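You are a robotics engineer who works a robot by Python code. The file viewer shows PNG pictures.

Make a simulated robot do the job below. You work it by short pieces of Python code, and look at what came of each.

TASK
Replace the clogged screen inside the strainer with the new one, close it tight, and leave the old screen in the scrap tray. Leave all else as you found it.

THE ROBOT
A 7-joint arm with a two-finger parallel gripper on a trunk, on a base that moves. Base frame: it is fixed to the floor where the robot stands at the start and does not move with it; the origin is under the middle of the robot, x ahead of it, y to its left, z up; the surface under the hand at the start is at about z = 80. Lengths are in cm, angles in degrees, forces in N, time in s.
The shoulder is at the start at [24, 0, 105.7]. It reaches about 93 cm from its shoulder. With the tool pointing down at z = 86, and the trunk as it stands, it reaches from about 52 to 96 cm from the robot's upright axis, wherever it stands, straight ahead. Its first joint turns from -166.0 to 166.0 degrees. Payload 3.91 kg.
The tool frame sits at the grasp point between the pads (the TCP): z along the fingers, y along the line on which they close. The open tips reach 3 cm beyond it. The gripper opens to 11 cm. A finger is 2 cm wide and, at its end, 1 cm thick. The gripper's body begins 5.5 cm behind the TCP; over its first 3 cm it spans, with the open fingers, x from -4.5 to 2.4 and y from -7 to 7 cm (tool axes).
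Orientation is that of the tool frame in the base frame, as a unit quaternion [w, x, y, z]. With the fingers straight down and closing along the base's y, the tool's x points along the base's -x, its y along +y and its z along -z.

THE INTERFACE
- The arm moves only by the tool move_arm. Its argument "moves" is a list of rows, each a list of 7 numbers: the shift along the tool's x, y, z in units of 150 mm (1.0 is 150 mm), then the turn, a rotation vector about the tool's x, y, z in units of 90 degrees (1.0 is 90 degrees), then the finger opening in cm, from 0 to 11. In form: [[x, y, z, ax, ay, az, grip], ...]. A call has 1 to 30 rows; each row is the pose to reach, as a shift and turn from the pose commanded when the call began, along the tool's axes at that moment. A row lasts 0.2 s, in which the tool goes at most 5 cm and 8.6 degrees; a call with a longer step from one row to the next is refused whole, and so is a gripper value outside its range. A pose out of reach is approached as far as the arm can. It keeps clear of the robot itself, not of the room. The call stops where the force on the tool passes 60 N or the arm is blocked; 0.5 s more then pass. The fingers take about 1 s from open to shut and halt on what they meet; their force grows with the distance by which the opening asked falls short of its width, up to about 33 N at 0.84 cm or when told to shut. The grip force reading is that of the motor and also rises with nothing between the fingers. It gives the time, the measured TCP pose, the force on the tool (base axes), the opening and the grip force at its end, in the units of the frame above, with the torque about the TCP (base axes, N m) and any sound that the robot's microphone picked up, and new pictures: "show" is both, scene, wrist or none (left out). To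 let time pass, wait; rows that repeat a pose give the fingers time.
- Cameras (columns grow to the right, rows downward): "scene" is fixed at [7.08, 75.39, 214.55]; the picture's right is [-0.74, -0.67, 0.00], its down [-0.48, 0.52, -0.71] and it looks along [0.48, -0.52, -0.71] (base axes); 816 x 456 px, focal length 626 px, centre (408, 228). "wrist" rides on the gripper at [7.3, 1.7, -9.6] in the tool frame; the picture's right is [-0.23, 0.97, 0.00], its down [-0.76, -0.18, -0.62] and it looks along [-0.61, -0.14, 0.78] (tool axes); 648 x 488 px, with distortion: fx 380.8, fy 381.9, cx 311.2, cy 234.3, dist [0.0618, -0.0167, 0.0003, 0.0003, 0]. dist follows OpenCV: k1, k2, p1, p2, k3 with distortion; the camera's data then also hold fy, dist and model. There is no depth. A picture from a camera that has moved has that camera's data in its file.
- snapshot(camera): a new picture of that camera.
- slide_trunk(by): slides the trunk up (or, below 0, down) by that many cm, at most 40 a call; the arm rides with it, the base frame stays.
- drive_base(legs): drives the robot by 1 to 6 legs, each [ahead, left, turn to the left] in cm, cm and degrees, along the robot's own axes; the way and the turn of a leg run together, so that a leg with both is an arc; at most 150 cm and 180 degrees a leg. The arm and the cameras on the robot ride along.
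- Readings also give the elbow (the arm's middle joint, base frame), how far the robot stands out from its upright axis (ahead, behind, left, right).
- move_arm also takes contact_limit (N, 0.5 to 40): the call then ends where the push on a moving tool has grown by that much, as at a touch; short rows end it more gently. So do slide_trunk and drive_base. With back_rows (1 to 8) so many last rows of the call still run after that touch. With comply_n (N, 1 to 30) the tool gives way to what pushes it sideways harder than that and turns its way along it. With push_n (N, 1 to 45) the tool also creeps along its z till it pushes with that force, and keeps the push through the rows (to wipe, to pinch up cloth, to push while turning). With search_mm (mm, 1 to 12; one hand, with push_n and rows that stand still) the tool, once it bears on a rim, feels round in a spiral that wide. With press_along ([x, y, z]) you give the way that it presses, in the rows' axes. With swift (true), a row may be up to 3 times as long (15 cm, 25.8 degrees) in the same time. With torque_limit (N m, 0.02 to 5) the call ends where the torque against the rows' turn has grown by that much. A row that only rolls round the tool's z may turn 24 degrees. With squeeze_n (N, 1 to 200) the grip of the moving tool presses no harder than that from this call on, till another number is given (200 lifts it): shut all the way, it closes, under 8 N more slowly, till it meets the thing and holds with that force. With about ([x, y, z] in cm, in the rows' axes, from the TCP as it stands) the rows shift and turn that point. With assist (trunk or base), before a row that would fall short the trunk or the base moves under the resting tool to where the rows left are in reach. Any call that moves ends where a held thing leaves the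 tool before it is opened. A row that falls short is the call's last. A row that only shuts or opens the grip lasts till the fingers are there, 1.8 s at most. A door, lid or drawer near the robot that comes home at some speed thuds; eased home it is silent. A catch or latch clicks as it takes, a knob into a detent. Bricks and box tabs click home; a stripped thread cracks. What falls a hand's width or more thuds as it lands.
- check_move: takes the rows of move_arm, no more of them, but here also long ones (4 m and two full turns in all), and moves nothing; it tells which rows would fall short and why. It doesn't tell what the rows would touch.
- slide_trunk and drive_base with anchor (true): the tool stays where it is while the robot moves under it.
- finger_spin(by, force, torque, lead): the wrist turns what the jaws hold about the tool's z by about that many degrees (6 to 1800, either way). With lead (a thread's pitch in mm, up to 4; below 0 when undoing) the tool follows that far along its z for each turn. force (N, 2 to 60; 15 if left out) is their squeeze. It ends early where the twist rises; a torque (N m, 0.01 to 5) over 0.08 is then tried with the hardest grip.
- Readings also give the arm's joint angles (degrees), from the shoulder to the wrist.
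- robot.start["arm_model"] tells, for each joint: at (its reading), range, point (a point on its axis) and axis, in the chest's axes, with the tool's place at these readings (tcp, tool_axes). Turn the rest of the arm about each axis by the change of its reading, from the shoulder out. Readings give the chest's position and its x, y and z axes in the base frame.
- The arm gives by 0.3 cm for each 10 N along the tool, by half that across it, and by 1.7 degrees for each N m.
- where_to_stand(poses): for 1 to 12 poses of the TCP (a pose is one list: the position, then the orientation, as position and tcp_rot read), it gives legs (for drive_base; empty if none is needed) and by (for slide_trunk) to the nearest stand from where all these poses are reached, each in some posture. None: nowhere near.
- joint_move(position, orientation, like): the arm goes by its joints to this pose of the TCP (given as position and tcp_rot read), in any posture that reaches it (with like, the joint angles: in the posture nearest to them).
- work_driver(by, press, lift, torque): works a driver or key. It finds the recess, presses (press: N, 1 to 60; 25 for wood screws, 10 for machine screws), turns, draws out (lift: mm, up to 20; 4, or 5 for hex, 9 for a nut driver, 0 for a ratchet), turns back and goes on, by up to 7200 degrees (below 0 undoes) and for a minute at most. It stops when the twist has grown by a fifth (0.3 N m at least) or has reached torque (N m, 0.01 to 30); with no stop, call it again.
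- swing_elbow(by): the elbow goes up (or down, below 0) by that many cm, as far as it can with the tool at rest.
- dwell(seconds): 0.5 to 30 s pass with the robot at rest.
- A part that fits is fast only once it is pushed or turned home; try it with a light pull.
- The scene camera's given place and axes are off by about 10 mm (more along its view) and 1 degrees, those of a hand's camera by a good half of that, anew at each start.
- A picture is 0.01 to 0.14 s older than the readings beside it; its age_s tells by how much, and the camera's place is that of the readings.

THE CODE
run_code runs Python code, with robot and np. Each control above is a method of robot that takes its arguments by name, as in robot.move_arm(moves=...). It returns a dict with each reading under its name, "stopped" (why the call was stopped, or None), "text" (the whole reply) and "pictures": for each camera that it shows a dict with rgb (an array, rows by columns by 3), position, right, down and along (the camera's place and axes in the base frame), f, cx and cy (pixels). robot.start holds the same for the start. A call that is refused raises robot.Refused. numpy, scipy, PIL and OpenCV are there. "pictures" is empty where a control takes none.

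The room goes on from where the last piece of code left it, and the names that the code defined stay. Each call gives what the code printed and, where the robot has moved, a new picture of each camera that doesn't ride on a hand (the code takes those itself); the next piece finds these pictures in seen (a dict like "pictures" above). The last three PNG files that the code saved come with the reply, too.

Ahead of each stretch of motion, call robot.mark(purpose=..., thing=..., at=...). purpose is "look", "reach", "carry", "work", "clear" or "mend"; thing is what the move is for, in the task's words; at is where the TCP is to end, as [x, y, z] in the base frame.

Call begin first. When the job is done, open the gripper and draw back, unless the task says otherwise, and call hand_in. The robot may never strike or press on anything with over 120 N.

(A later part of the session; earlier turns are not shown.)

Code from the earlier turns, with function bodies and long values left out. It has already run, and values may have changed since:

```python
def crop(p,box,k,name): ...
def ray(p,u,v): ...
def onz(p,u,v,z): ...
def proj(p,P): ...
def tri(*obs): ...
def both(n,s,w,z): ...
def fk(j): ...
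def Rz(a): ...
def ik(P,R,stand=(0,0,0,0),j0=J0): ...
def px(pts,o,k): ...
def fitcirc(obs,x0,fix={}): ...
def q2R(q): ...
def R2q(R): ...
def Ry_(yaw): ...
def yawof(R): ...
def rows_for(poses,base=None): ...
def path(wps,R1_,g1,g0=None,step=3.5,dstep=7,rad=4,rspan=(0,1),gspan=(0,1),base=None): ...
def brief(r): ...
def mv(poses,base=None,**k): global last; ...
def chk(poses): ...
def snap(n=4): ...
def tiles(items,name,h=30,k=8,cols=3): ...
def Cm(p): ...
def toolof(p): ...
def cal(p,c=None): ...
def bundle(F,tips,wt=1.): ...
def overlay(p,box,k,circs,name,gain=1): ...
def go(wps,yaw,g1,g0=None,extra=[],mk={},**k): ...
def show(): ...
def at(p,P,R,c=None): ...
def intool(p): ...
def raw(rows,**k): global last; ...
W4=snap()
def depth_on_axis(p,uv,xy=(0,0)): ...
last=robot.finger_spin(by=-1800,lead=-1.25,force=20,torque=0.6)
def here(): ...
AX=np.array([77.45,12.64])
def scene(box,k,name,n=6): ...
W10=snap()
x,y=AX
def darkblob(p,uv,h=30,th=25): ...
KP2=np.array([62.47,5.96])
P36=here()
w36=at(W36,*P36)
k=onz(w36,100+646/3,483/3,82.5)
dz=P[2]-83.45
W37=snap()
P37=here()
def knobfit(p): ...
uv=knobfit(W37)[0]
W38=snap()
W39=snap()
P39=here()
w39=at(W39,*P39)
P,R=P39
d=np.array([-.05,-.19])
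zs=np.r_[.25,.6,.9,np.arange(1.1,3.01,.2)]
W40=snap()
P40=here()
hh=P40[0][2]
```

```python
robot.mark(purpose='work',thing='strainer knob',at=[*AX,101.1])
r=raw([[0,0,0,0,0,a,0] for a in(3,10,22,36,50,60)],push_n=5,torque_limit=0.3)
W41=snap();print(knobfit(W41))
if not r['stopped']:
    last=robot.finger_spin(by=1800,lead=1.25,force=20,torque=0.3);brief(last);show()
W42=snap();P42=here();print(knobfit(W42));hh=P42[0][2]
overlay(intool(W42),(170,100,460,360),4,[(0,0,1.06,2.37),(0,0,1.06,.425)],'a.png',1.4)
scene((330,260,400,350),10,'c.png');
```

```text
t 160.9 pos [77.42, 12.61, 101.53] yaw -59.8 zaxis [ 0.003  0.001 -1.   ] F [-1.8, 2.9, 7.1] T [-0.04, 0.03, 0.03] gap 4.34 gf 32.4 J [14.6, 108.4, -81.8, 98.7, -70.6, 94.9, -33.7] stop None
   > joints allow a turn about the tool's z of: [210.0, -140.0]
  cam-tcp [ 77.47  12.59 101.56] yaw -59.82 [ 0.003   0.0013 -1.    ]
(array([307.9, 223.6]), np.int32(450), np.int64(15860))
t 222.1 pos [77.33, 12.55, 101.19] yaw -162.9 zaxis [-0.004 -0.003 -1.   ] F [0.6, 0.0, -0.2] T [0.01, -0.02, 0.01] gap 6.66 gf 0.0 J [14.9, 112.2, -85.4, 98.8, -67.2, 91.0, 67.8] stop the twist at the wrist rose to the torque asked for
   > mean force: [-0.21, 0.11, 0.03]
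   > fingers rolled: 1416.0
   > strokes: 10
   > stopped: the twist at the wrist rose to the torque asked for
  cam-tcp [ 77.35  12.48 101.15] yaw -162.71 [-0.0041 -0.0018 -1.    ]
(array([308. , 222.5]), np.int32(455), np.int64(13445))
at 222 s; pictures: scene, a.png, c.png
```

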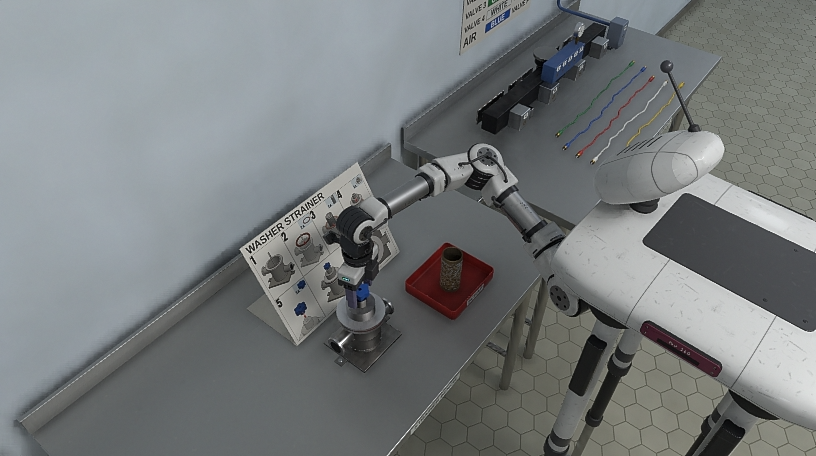

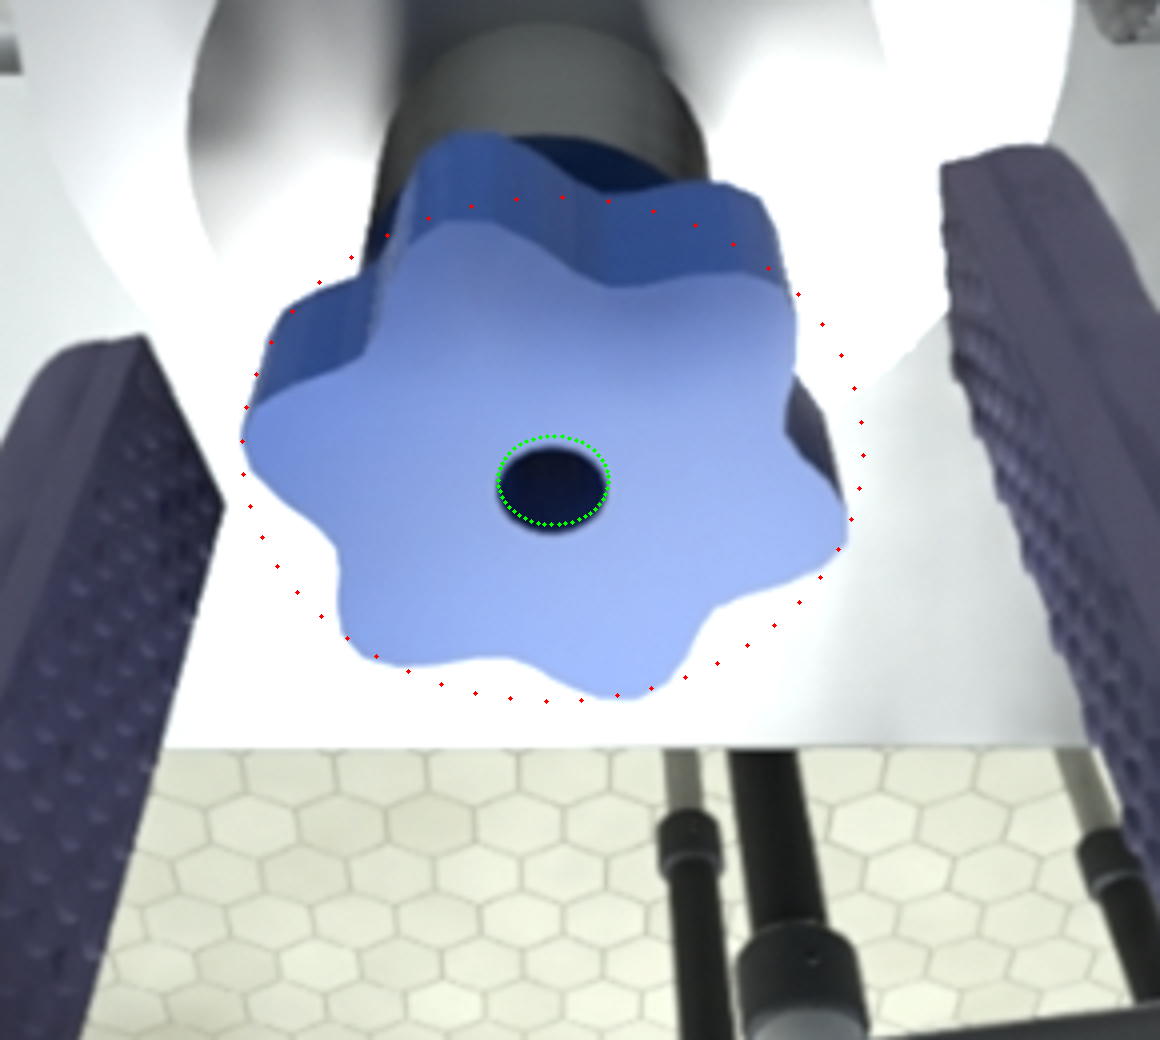

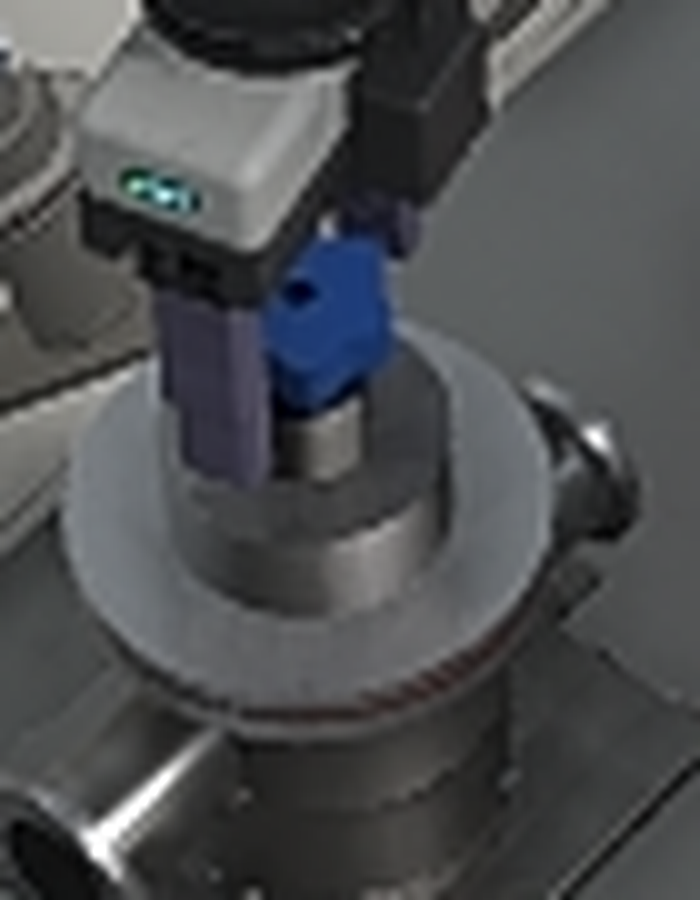

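```python
robot.mark(purpose='work',thing='strainer knob',at=[*AX,101.15])
raw([[0,0,0,0,0,0,0]])
r=raw([[0,0,0,0,0,a,0] for a in np.arange(1.5,12.1,1.5)],torque_limit=0.6)
W43=snap();print(knobfit(W43))
overlay(intool(W43),(170,100,460,360),4,[(0,0,1.06,2.37),(0,0,1.06,.425)],'a.png',1.0)
```

```text
t 223.4 pos [77.33, 12.55, 101.19] yaw -162.8 zaxis [-0.004 -0.001 -1.   ] F [0.4, 0.8, -0.1] T [0.01, 0.0, 0.01] gap 4.33 gf 32.7 J [14.9, 112.2, -85.4, 98.8, -67.2, 91.0, 67.7] stop None
   > mean force: [-0.09, -0.03, -0.05]
   > joints allow a turn about the tool's z of: [110.0, -240.0]
  cam-tcp [ 77.35  12.48 101.15] yaw -162.63 [-4.4e-03 -8.0e-04 -1.0e+00]
t 226.5 pos [77.29, 12.55, 101.18] yaw -174.0 zaxis [-0.002 -0.002 -1.   ] F [-0.5, -0.6, 0.8] T [0.01, 0.02, 0.33] gap 4.32 gf 32.5 J [14.8, 110.3, -83.8, 99.0, -68.9, 92.6, 79.8] stop None
   > joints allow a turn about the tool's z of: [90.0, -250.0]
  cam-tcp [ 77.21  12.53 101.15] yaw -173.98 [-2.3e-03 -1.0e-04 -1.0e+00]
(array([307.7, 221.6]), np.int32(459), np.int64(13970))
at 226 s; pictures: scene, a.png
```

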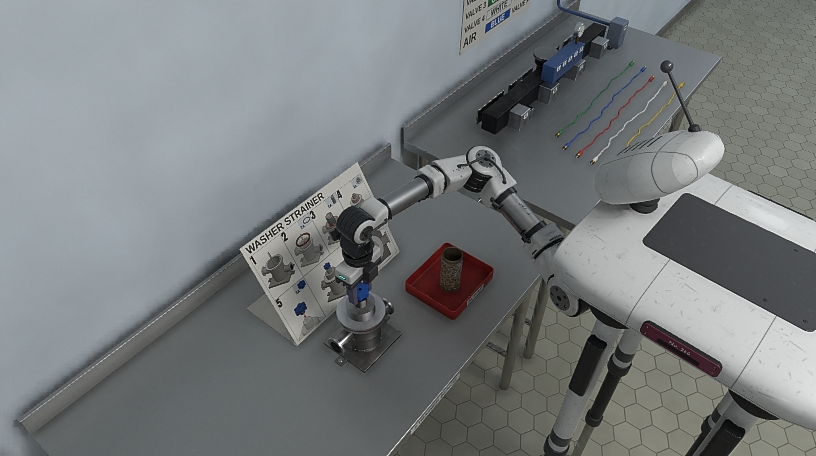

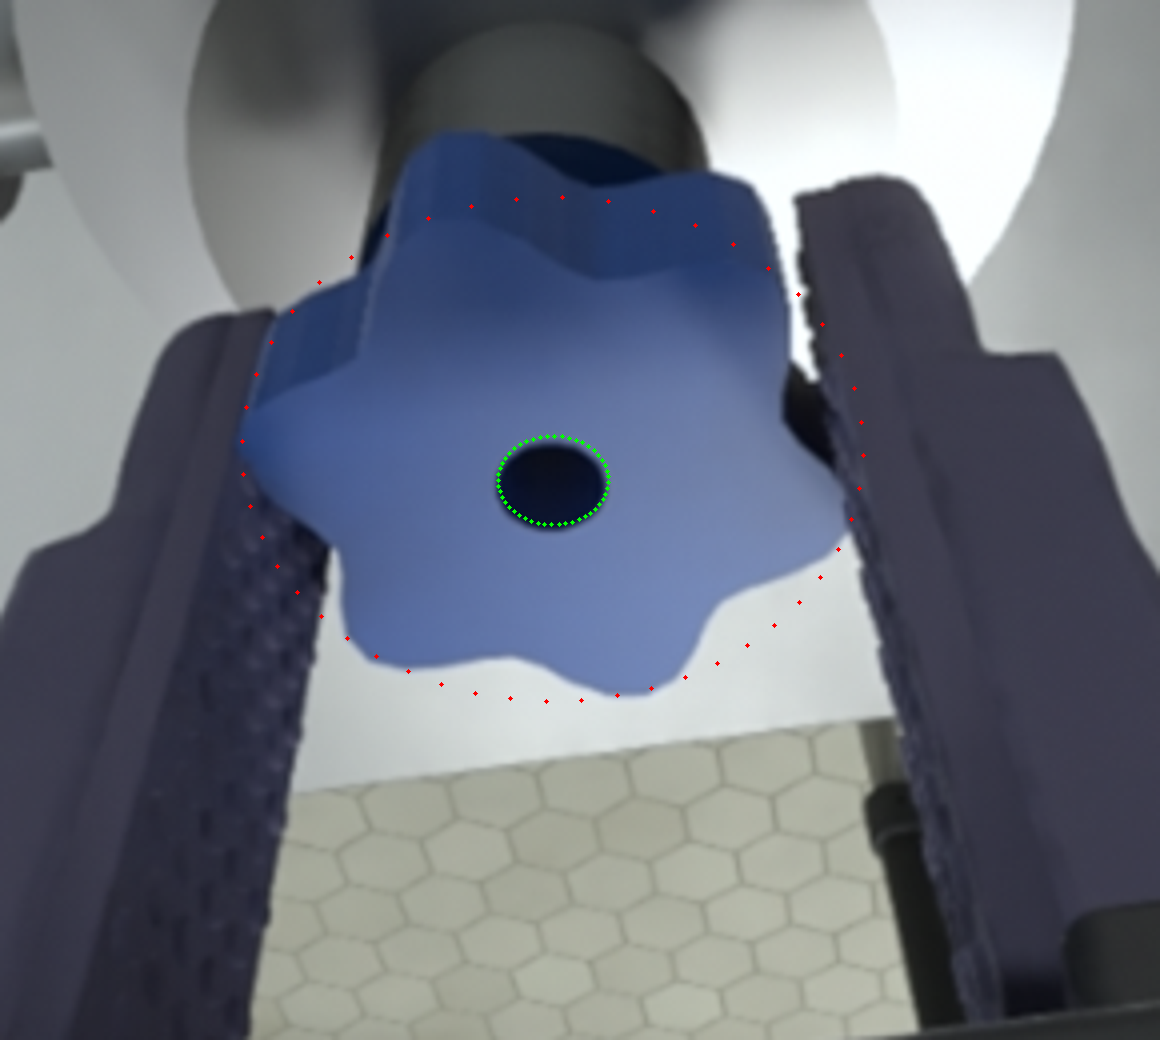

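```python
r=raw([[0,0,0,0,0,a,0] for a in np.arange(2,24.1,2)],torque_limit=0.25)
W44=snap();print(knobfit(W44))
overlay(intool(W44),(170,100,460,360),4,[(0,0,1.06,2.37),(0,0,1.06,.425)],'a.png',1.0)
```

```text
t 230.8 pos [77.3, 12.58, 101.17] yaw 162.4 zaxis [ 0.002  0.002 -1.   ] F [0.0, -1.1, -1.0] T [0.34, -0.26, -0.04] gap 4.25 gf 29.7 J [14.7, 109.6, -83.2, 99.0, -69.6, 93.3, 103.8] stop stopped in row 12: the torque grew by the amount asked; the commanded pose is now the measured one
   > joints allow a turn about the tool's z of: [70.0, -280.0]
   > stopped in row 12: the torque grew by the amount asked; the commanded pose is now the measured one
  cam-tcp [ 77.27  12.5  101.19] yaw 162.47 [ 2.5e-03 -2.0e-04 -1.0e+00]
(array([307.9, 221.9]), np.int32(462), np.int64(15014))
at 231 s; pictures: scene, a.png
```

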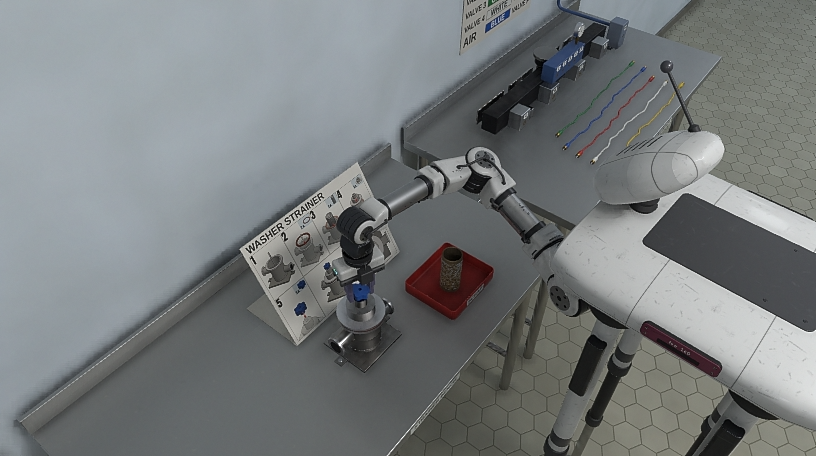

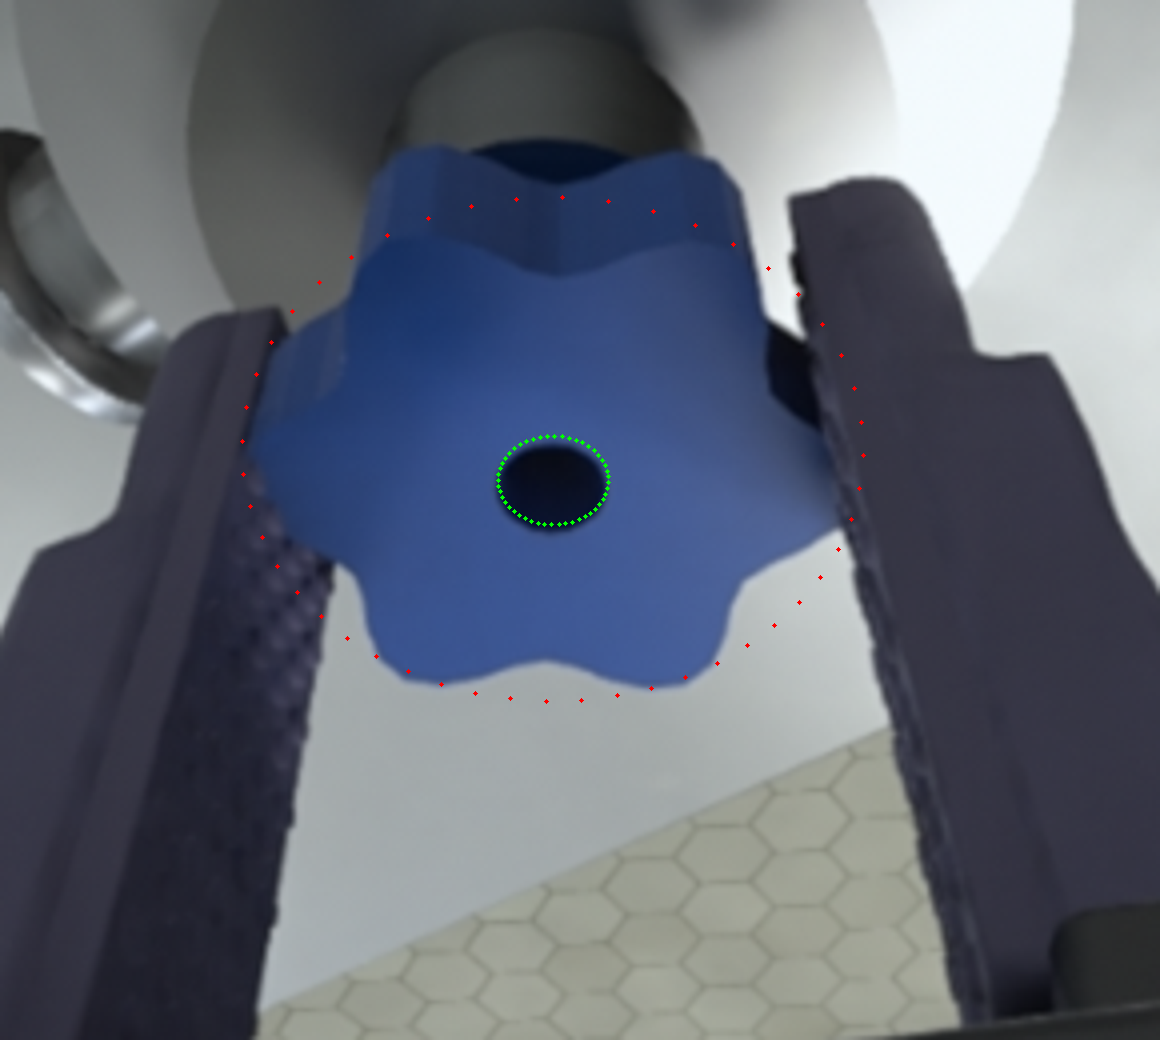

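```python
robot.mark(purpose='clear',thing='strainer knob',at=[66,6,114])
raw([[0,0,0,0,0,0,7.5]])
W45=snap();P45=here()
overlay(intool(W45),(100,0,530,330),3,[(0,0,1.0,2.37),(0,0,3.55,1.7),(0,0,5.95,3.6),(0,0,8.75,6)],'a.png',1.0)
P,R=here()
go([[P[0],P[1],110],[66,6,114]],R,9,7.5,rad=[(5,6)],gspan=(.1,.8))
S9=scene((330,270,400,380),10,'b.png');crop(S9,(230,140,570,456),3.5,'c.png')
```

```text
t 231.7 pos [77.3, 12.57, 101.18] yaw 162.4 zaxis [ 0.002  0.002 -1.   ] F [-0.2, 0.3, -0.9] T [0.0, -0.01, -0.01] gap 7.51 gf 0.0 J [14.7, 109.6, -83.2, 99.0, -69.7, 93.3, 103.8] stop None
   > mean force: [0.12, -0.43, 0.26]
   > joints allow a turn about the tool's z of: [70.0, -280.0]
  cam-tcp [ 77.27  12.5  101.2 ] yaw 162.47 [ 2.7e-03  1.0e-04 -1.0e+00]
t 233.7 pos [65.94, 6.14, 113.88] yaw 162.3 zaxis [ 0.007  0.003 -1.   ] F [1.4, -0.4, 0.0] T [-0.01, 0.01, 0.01] gap 9.02 gf 0.1 J [25.1, 116.4, -60.6, 111.4, -54.0, 104.2, 115.8] stop None
   > joints allow a turn about the tool's z of: [60.0, -290.0]
  cam-tcp [ 65.83   6.08 113.86] yaw 162.33 [ 0.0057  0.0027 -1.    ]
at 234 s; pictures: scene, a.png, b.png, c.png
```

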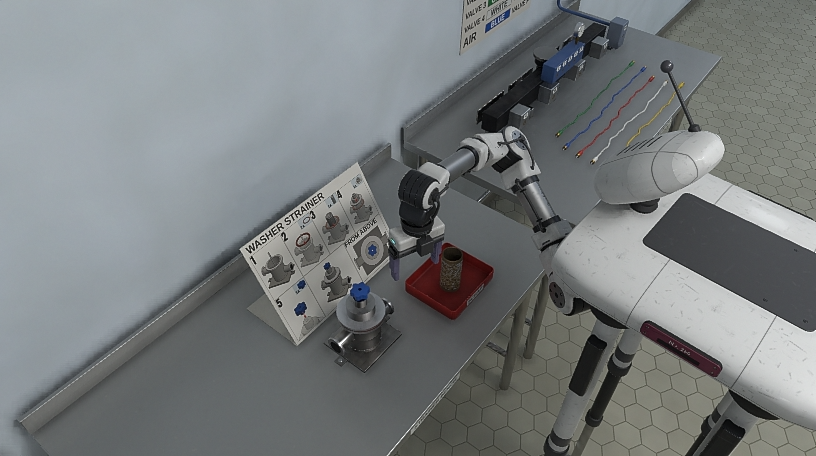

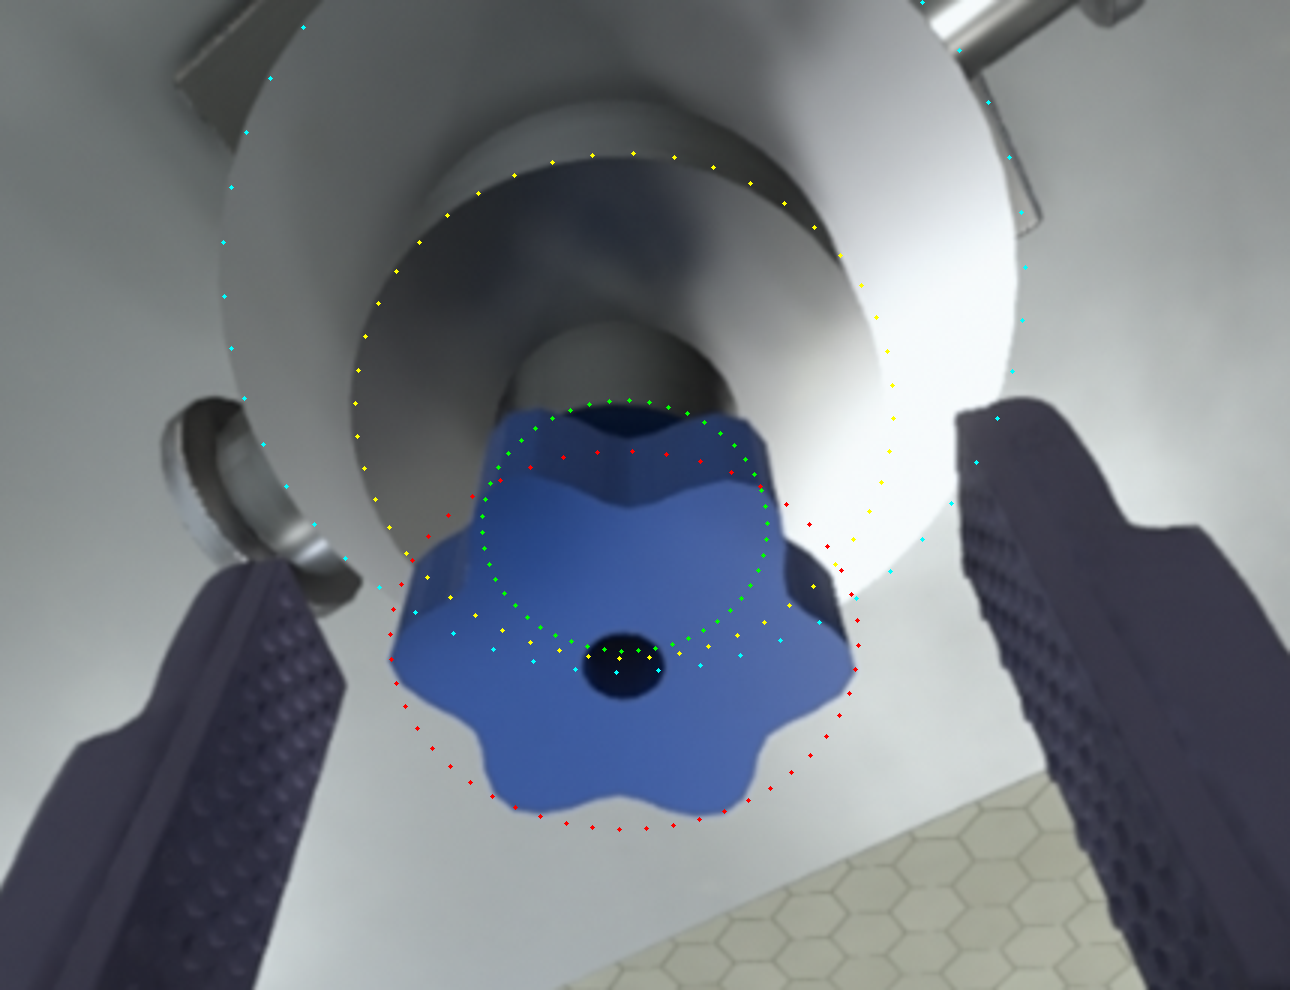

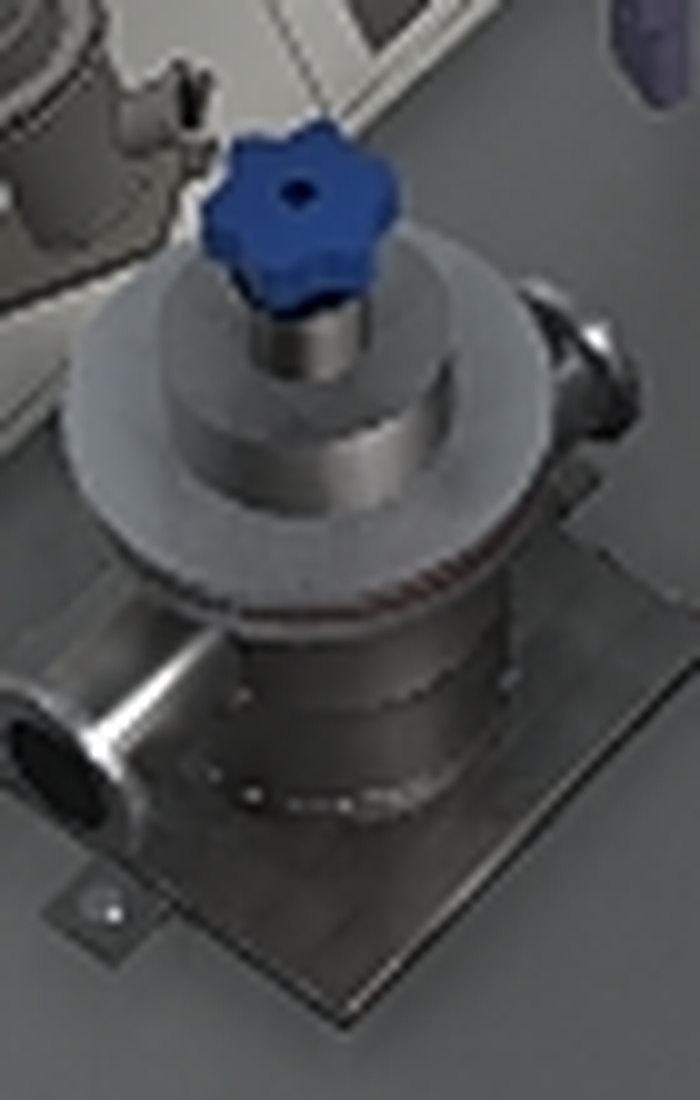

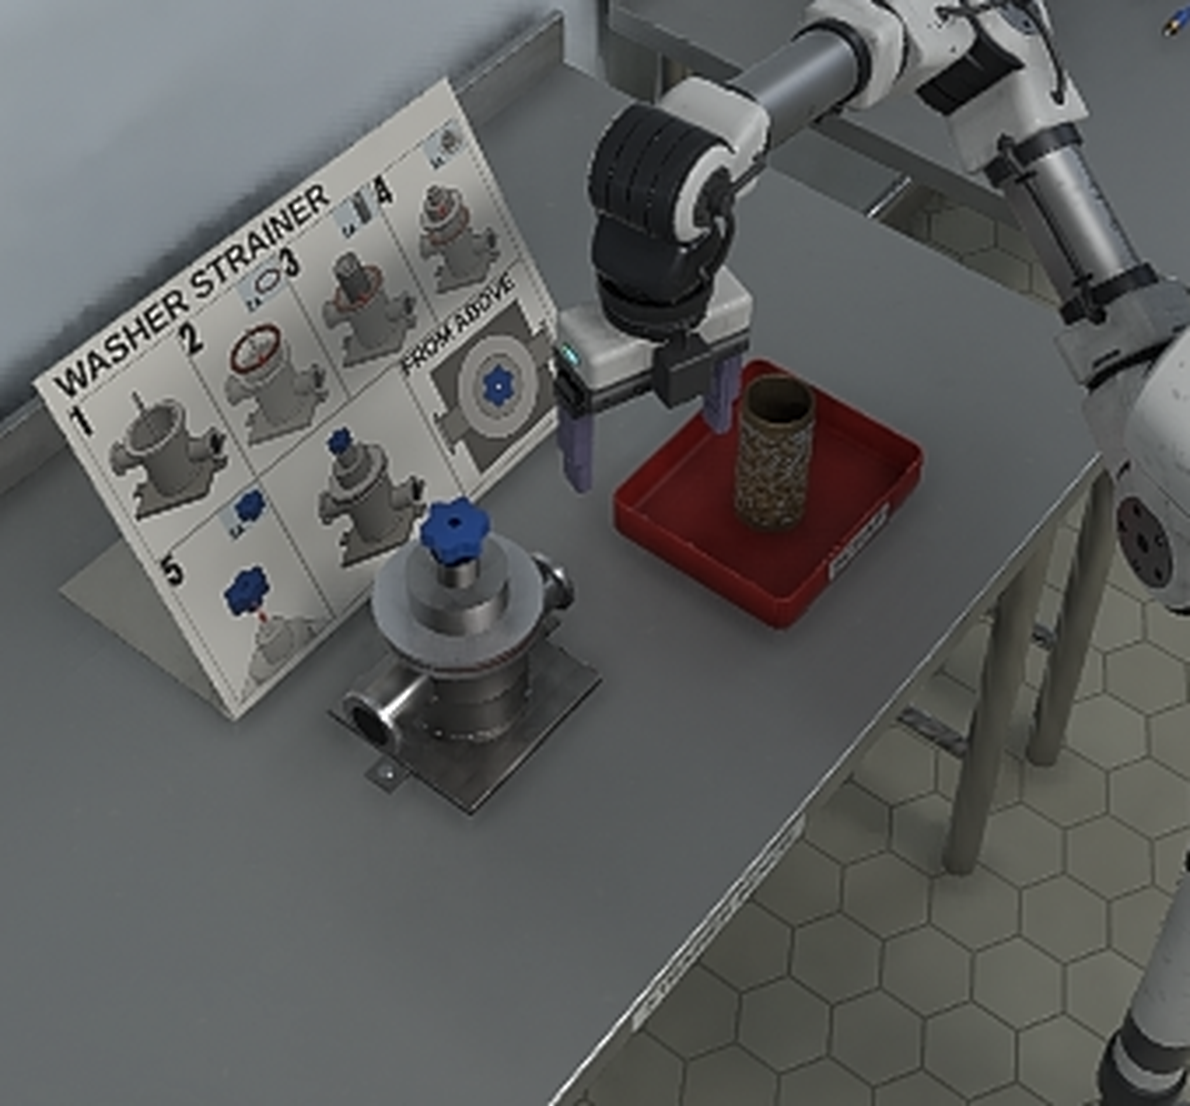

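Request:
hand_in()

```text
Handed in.
```

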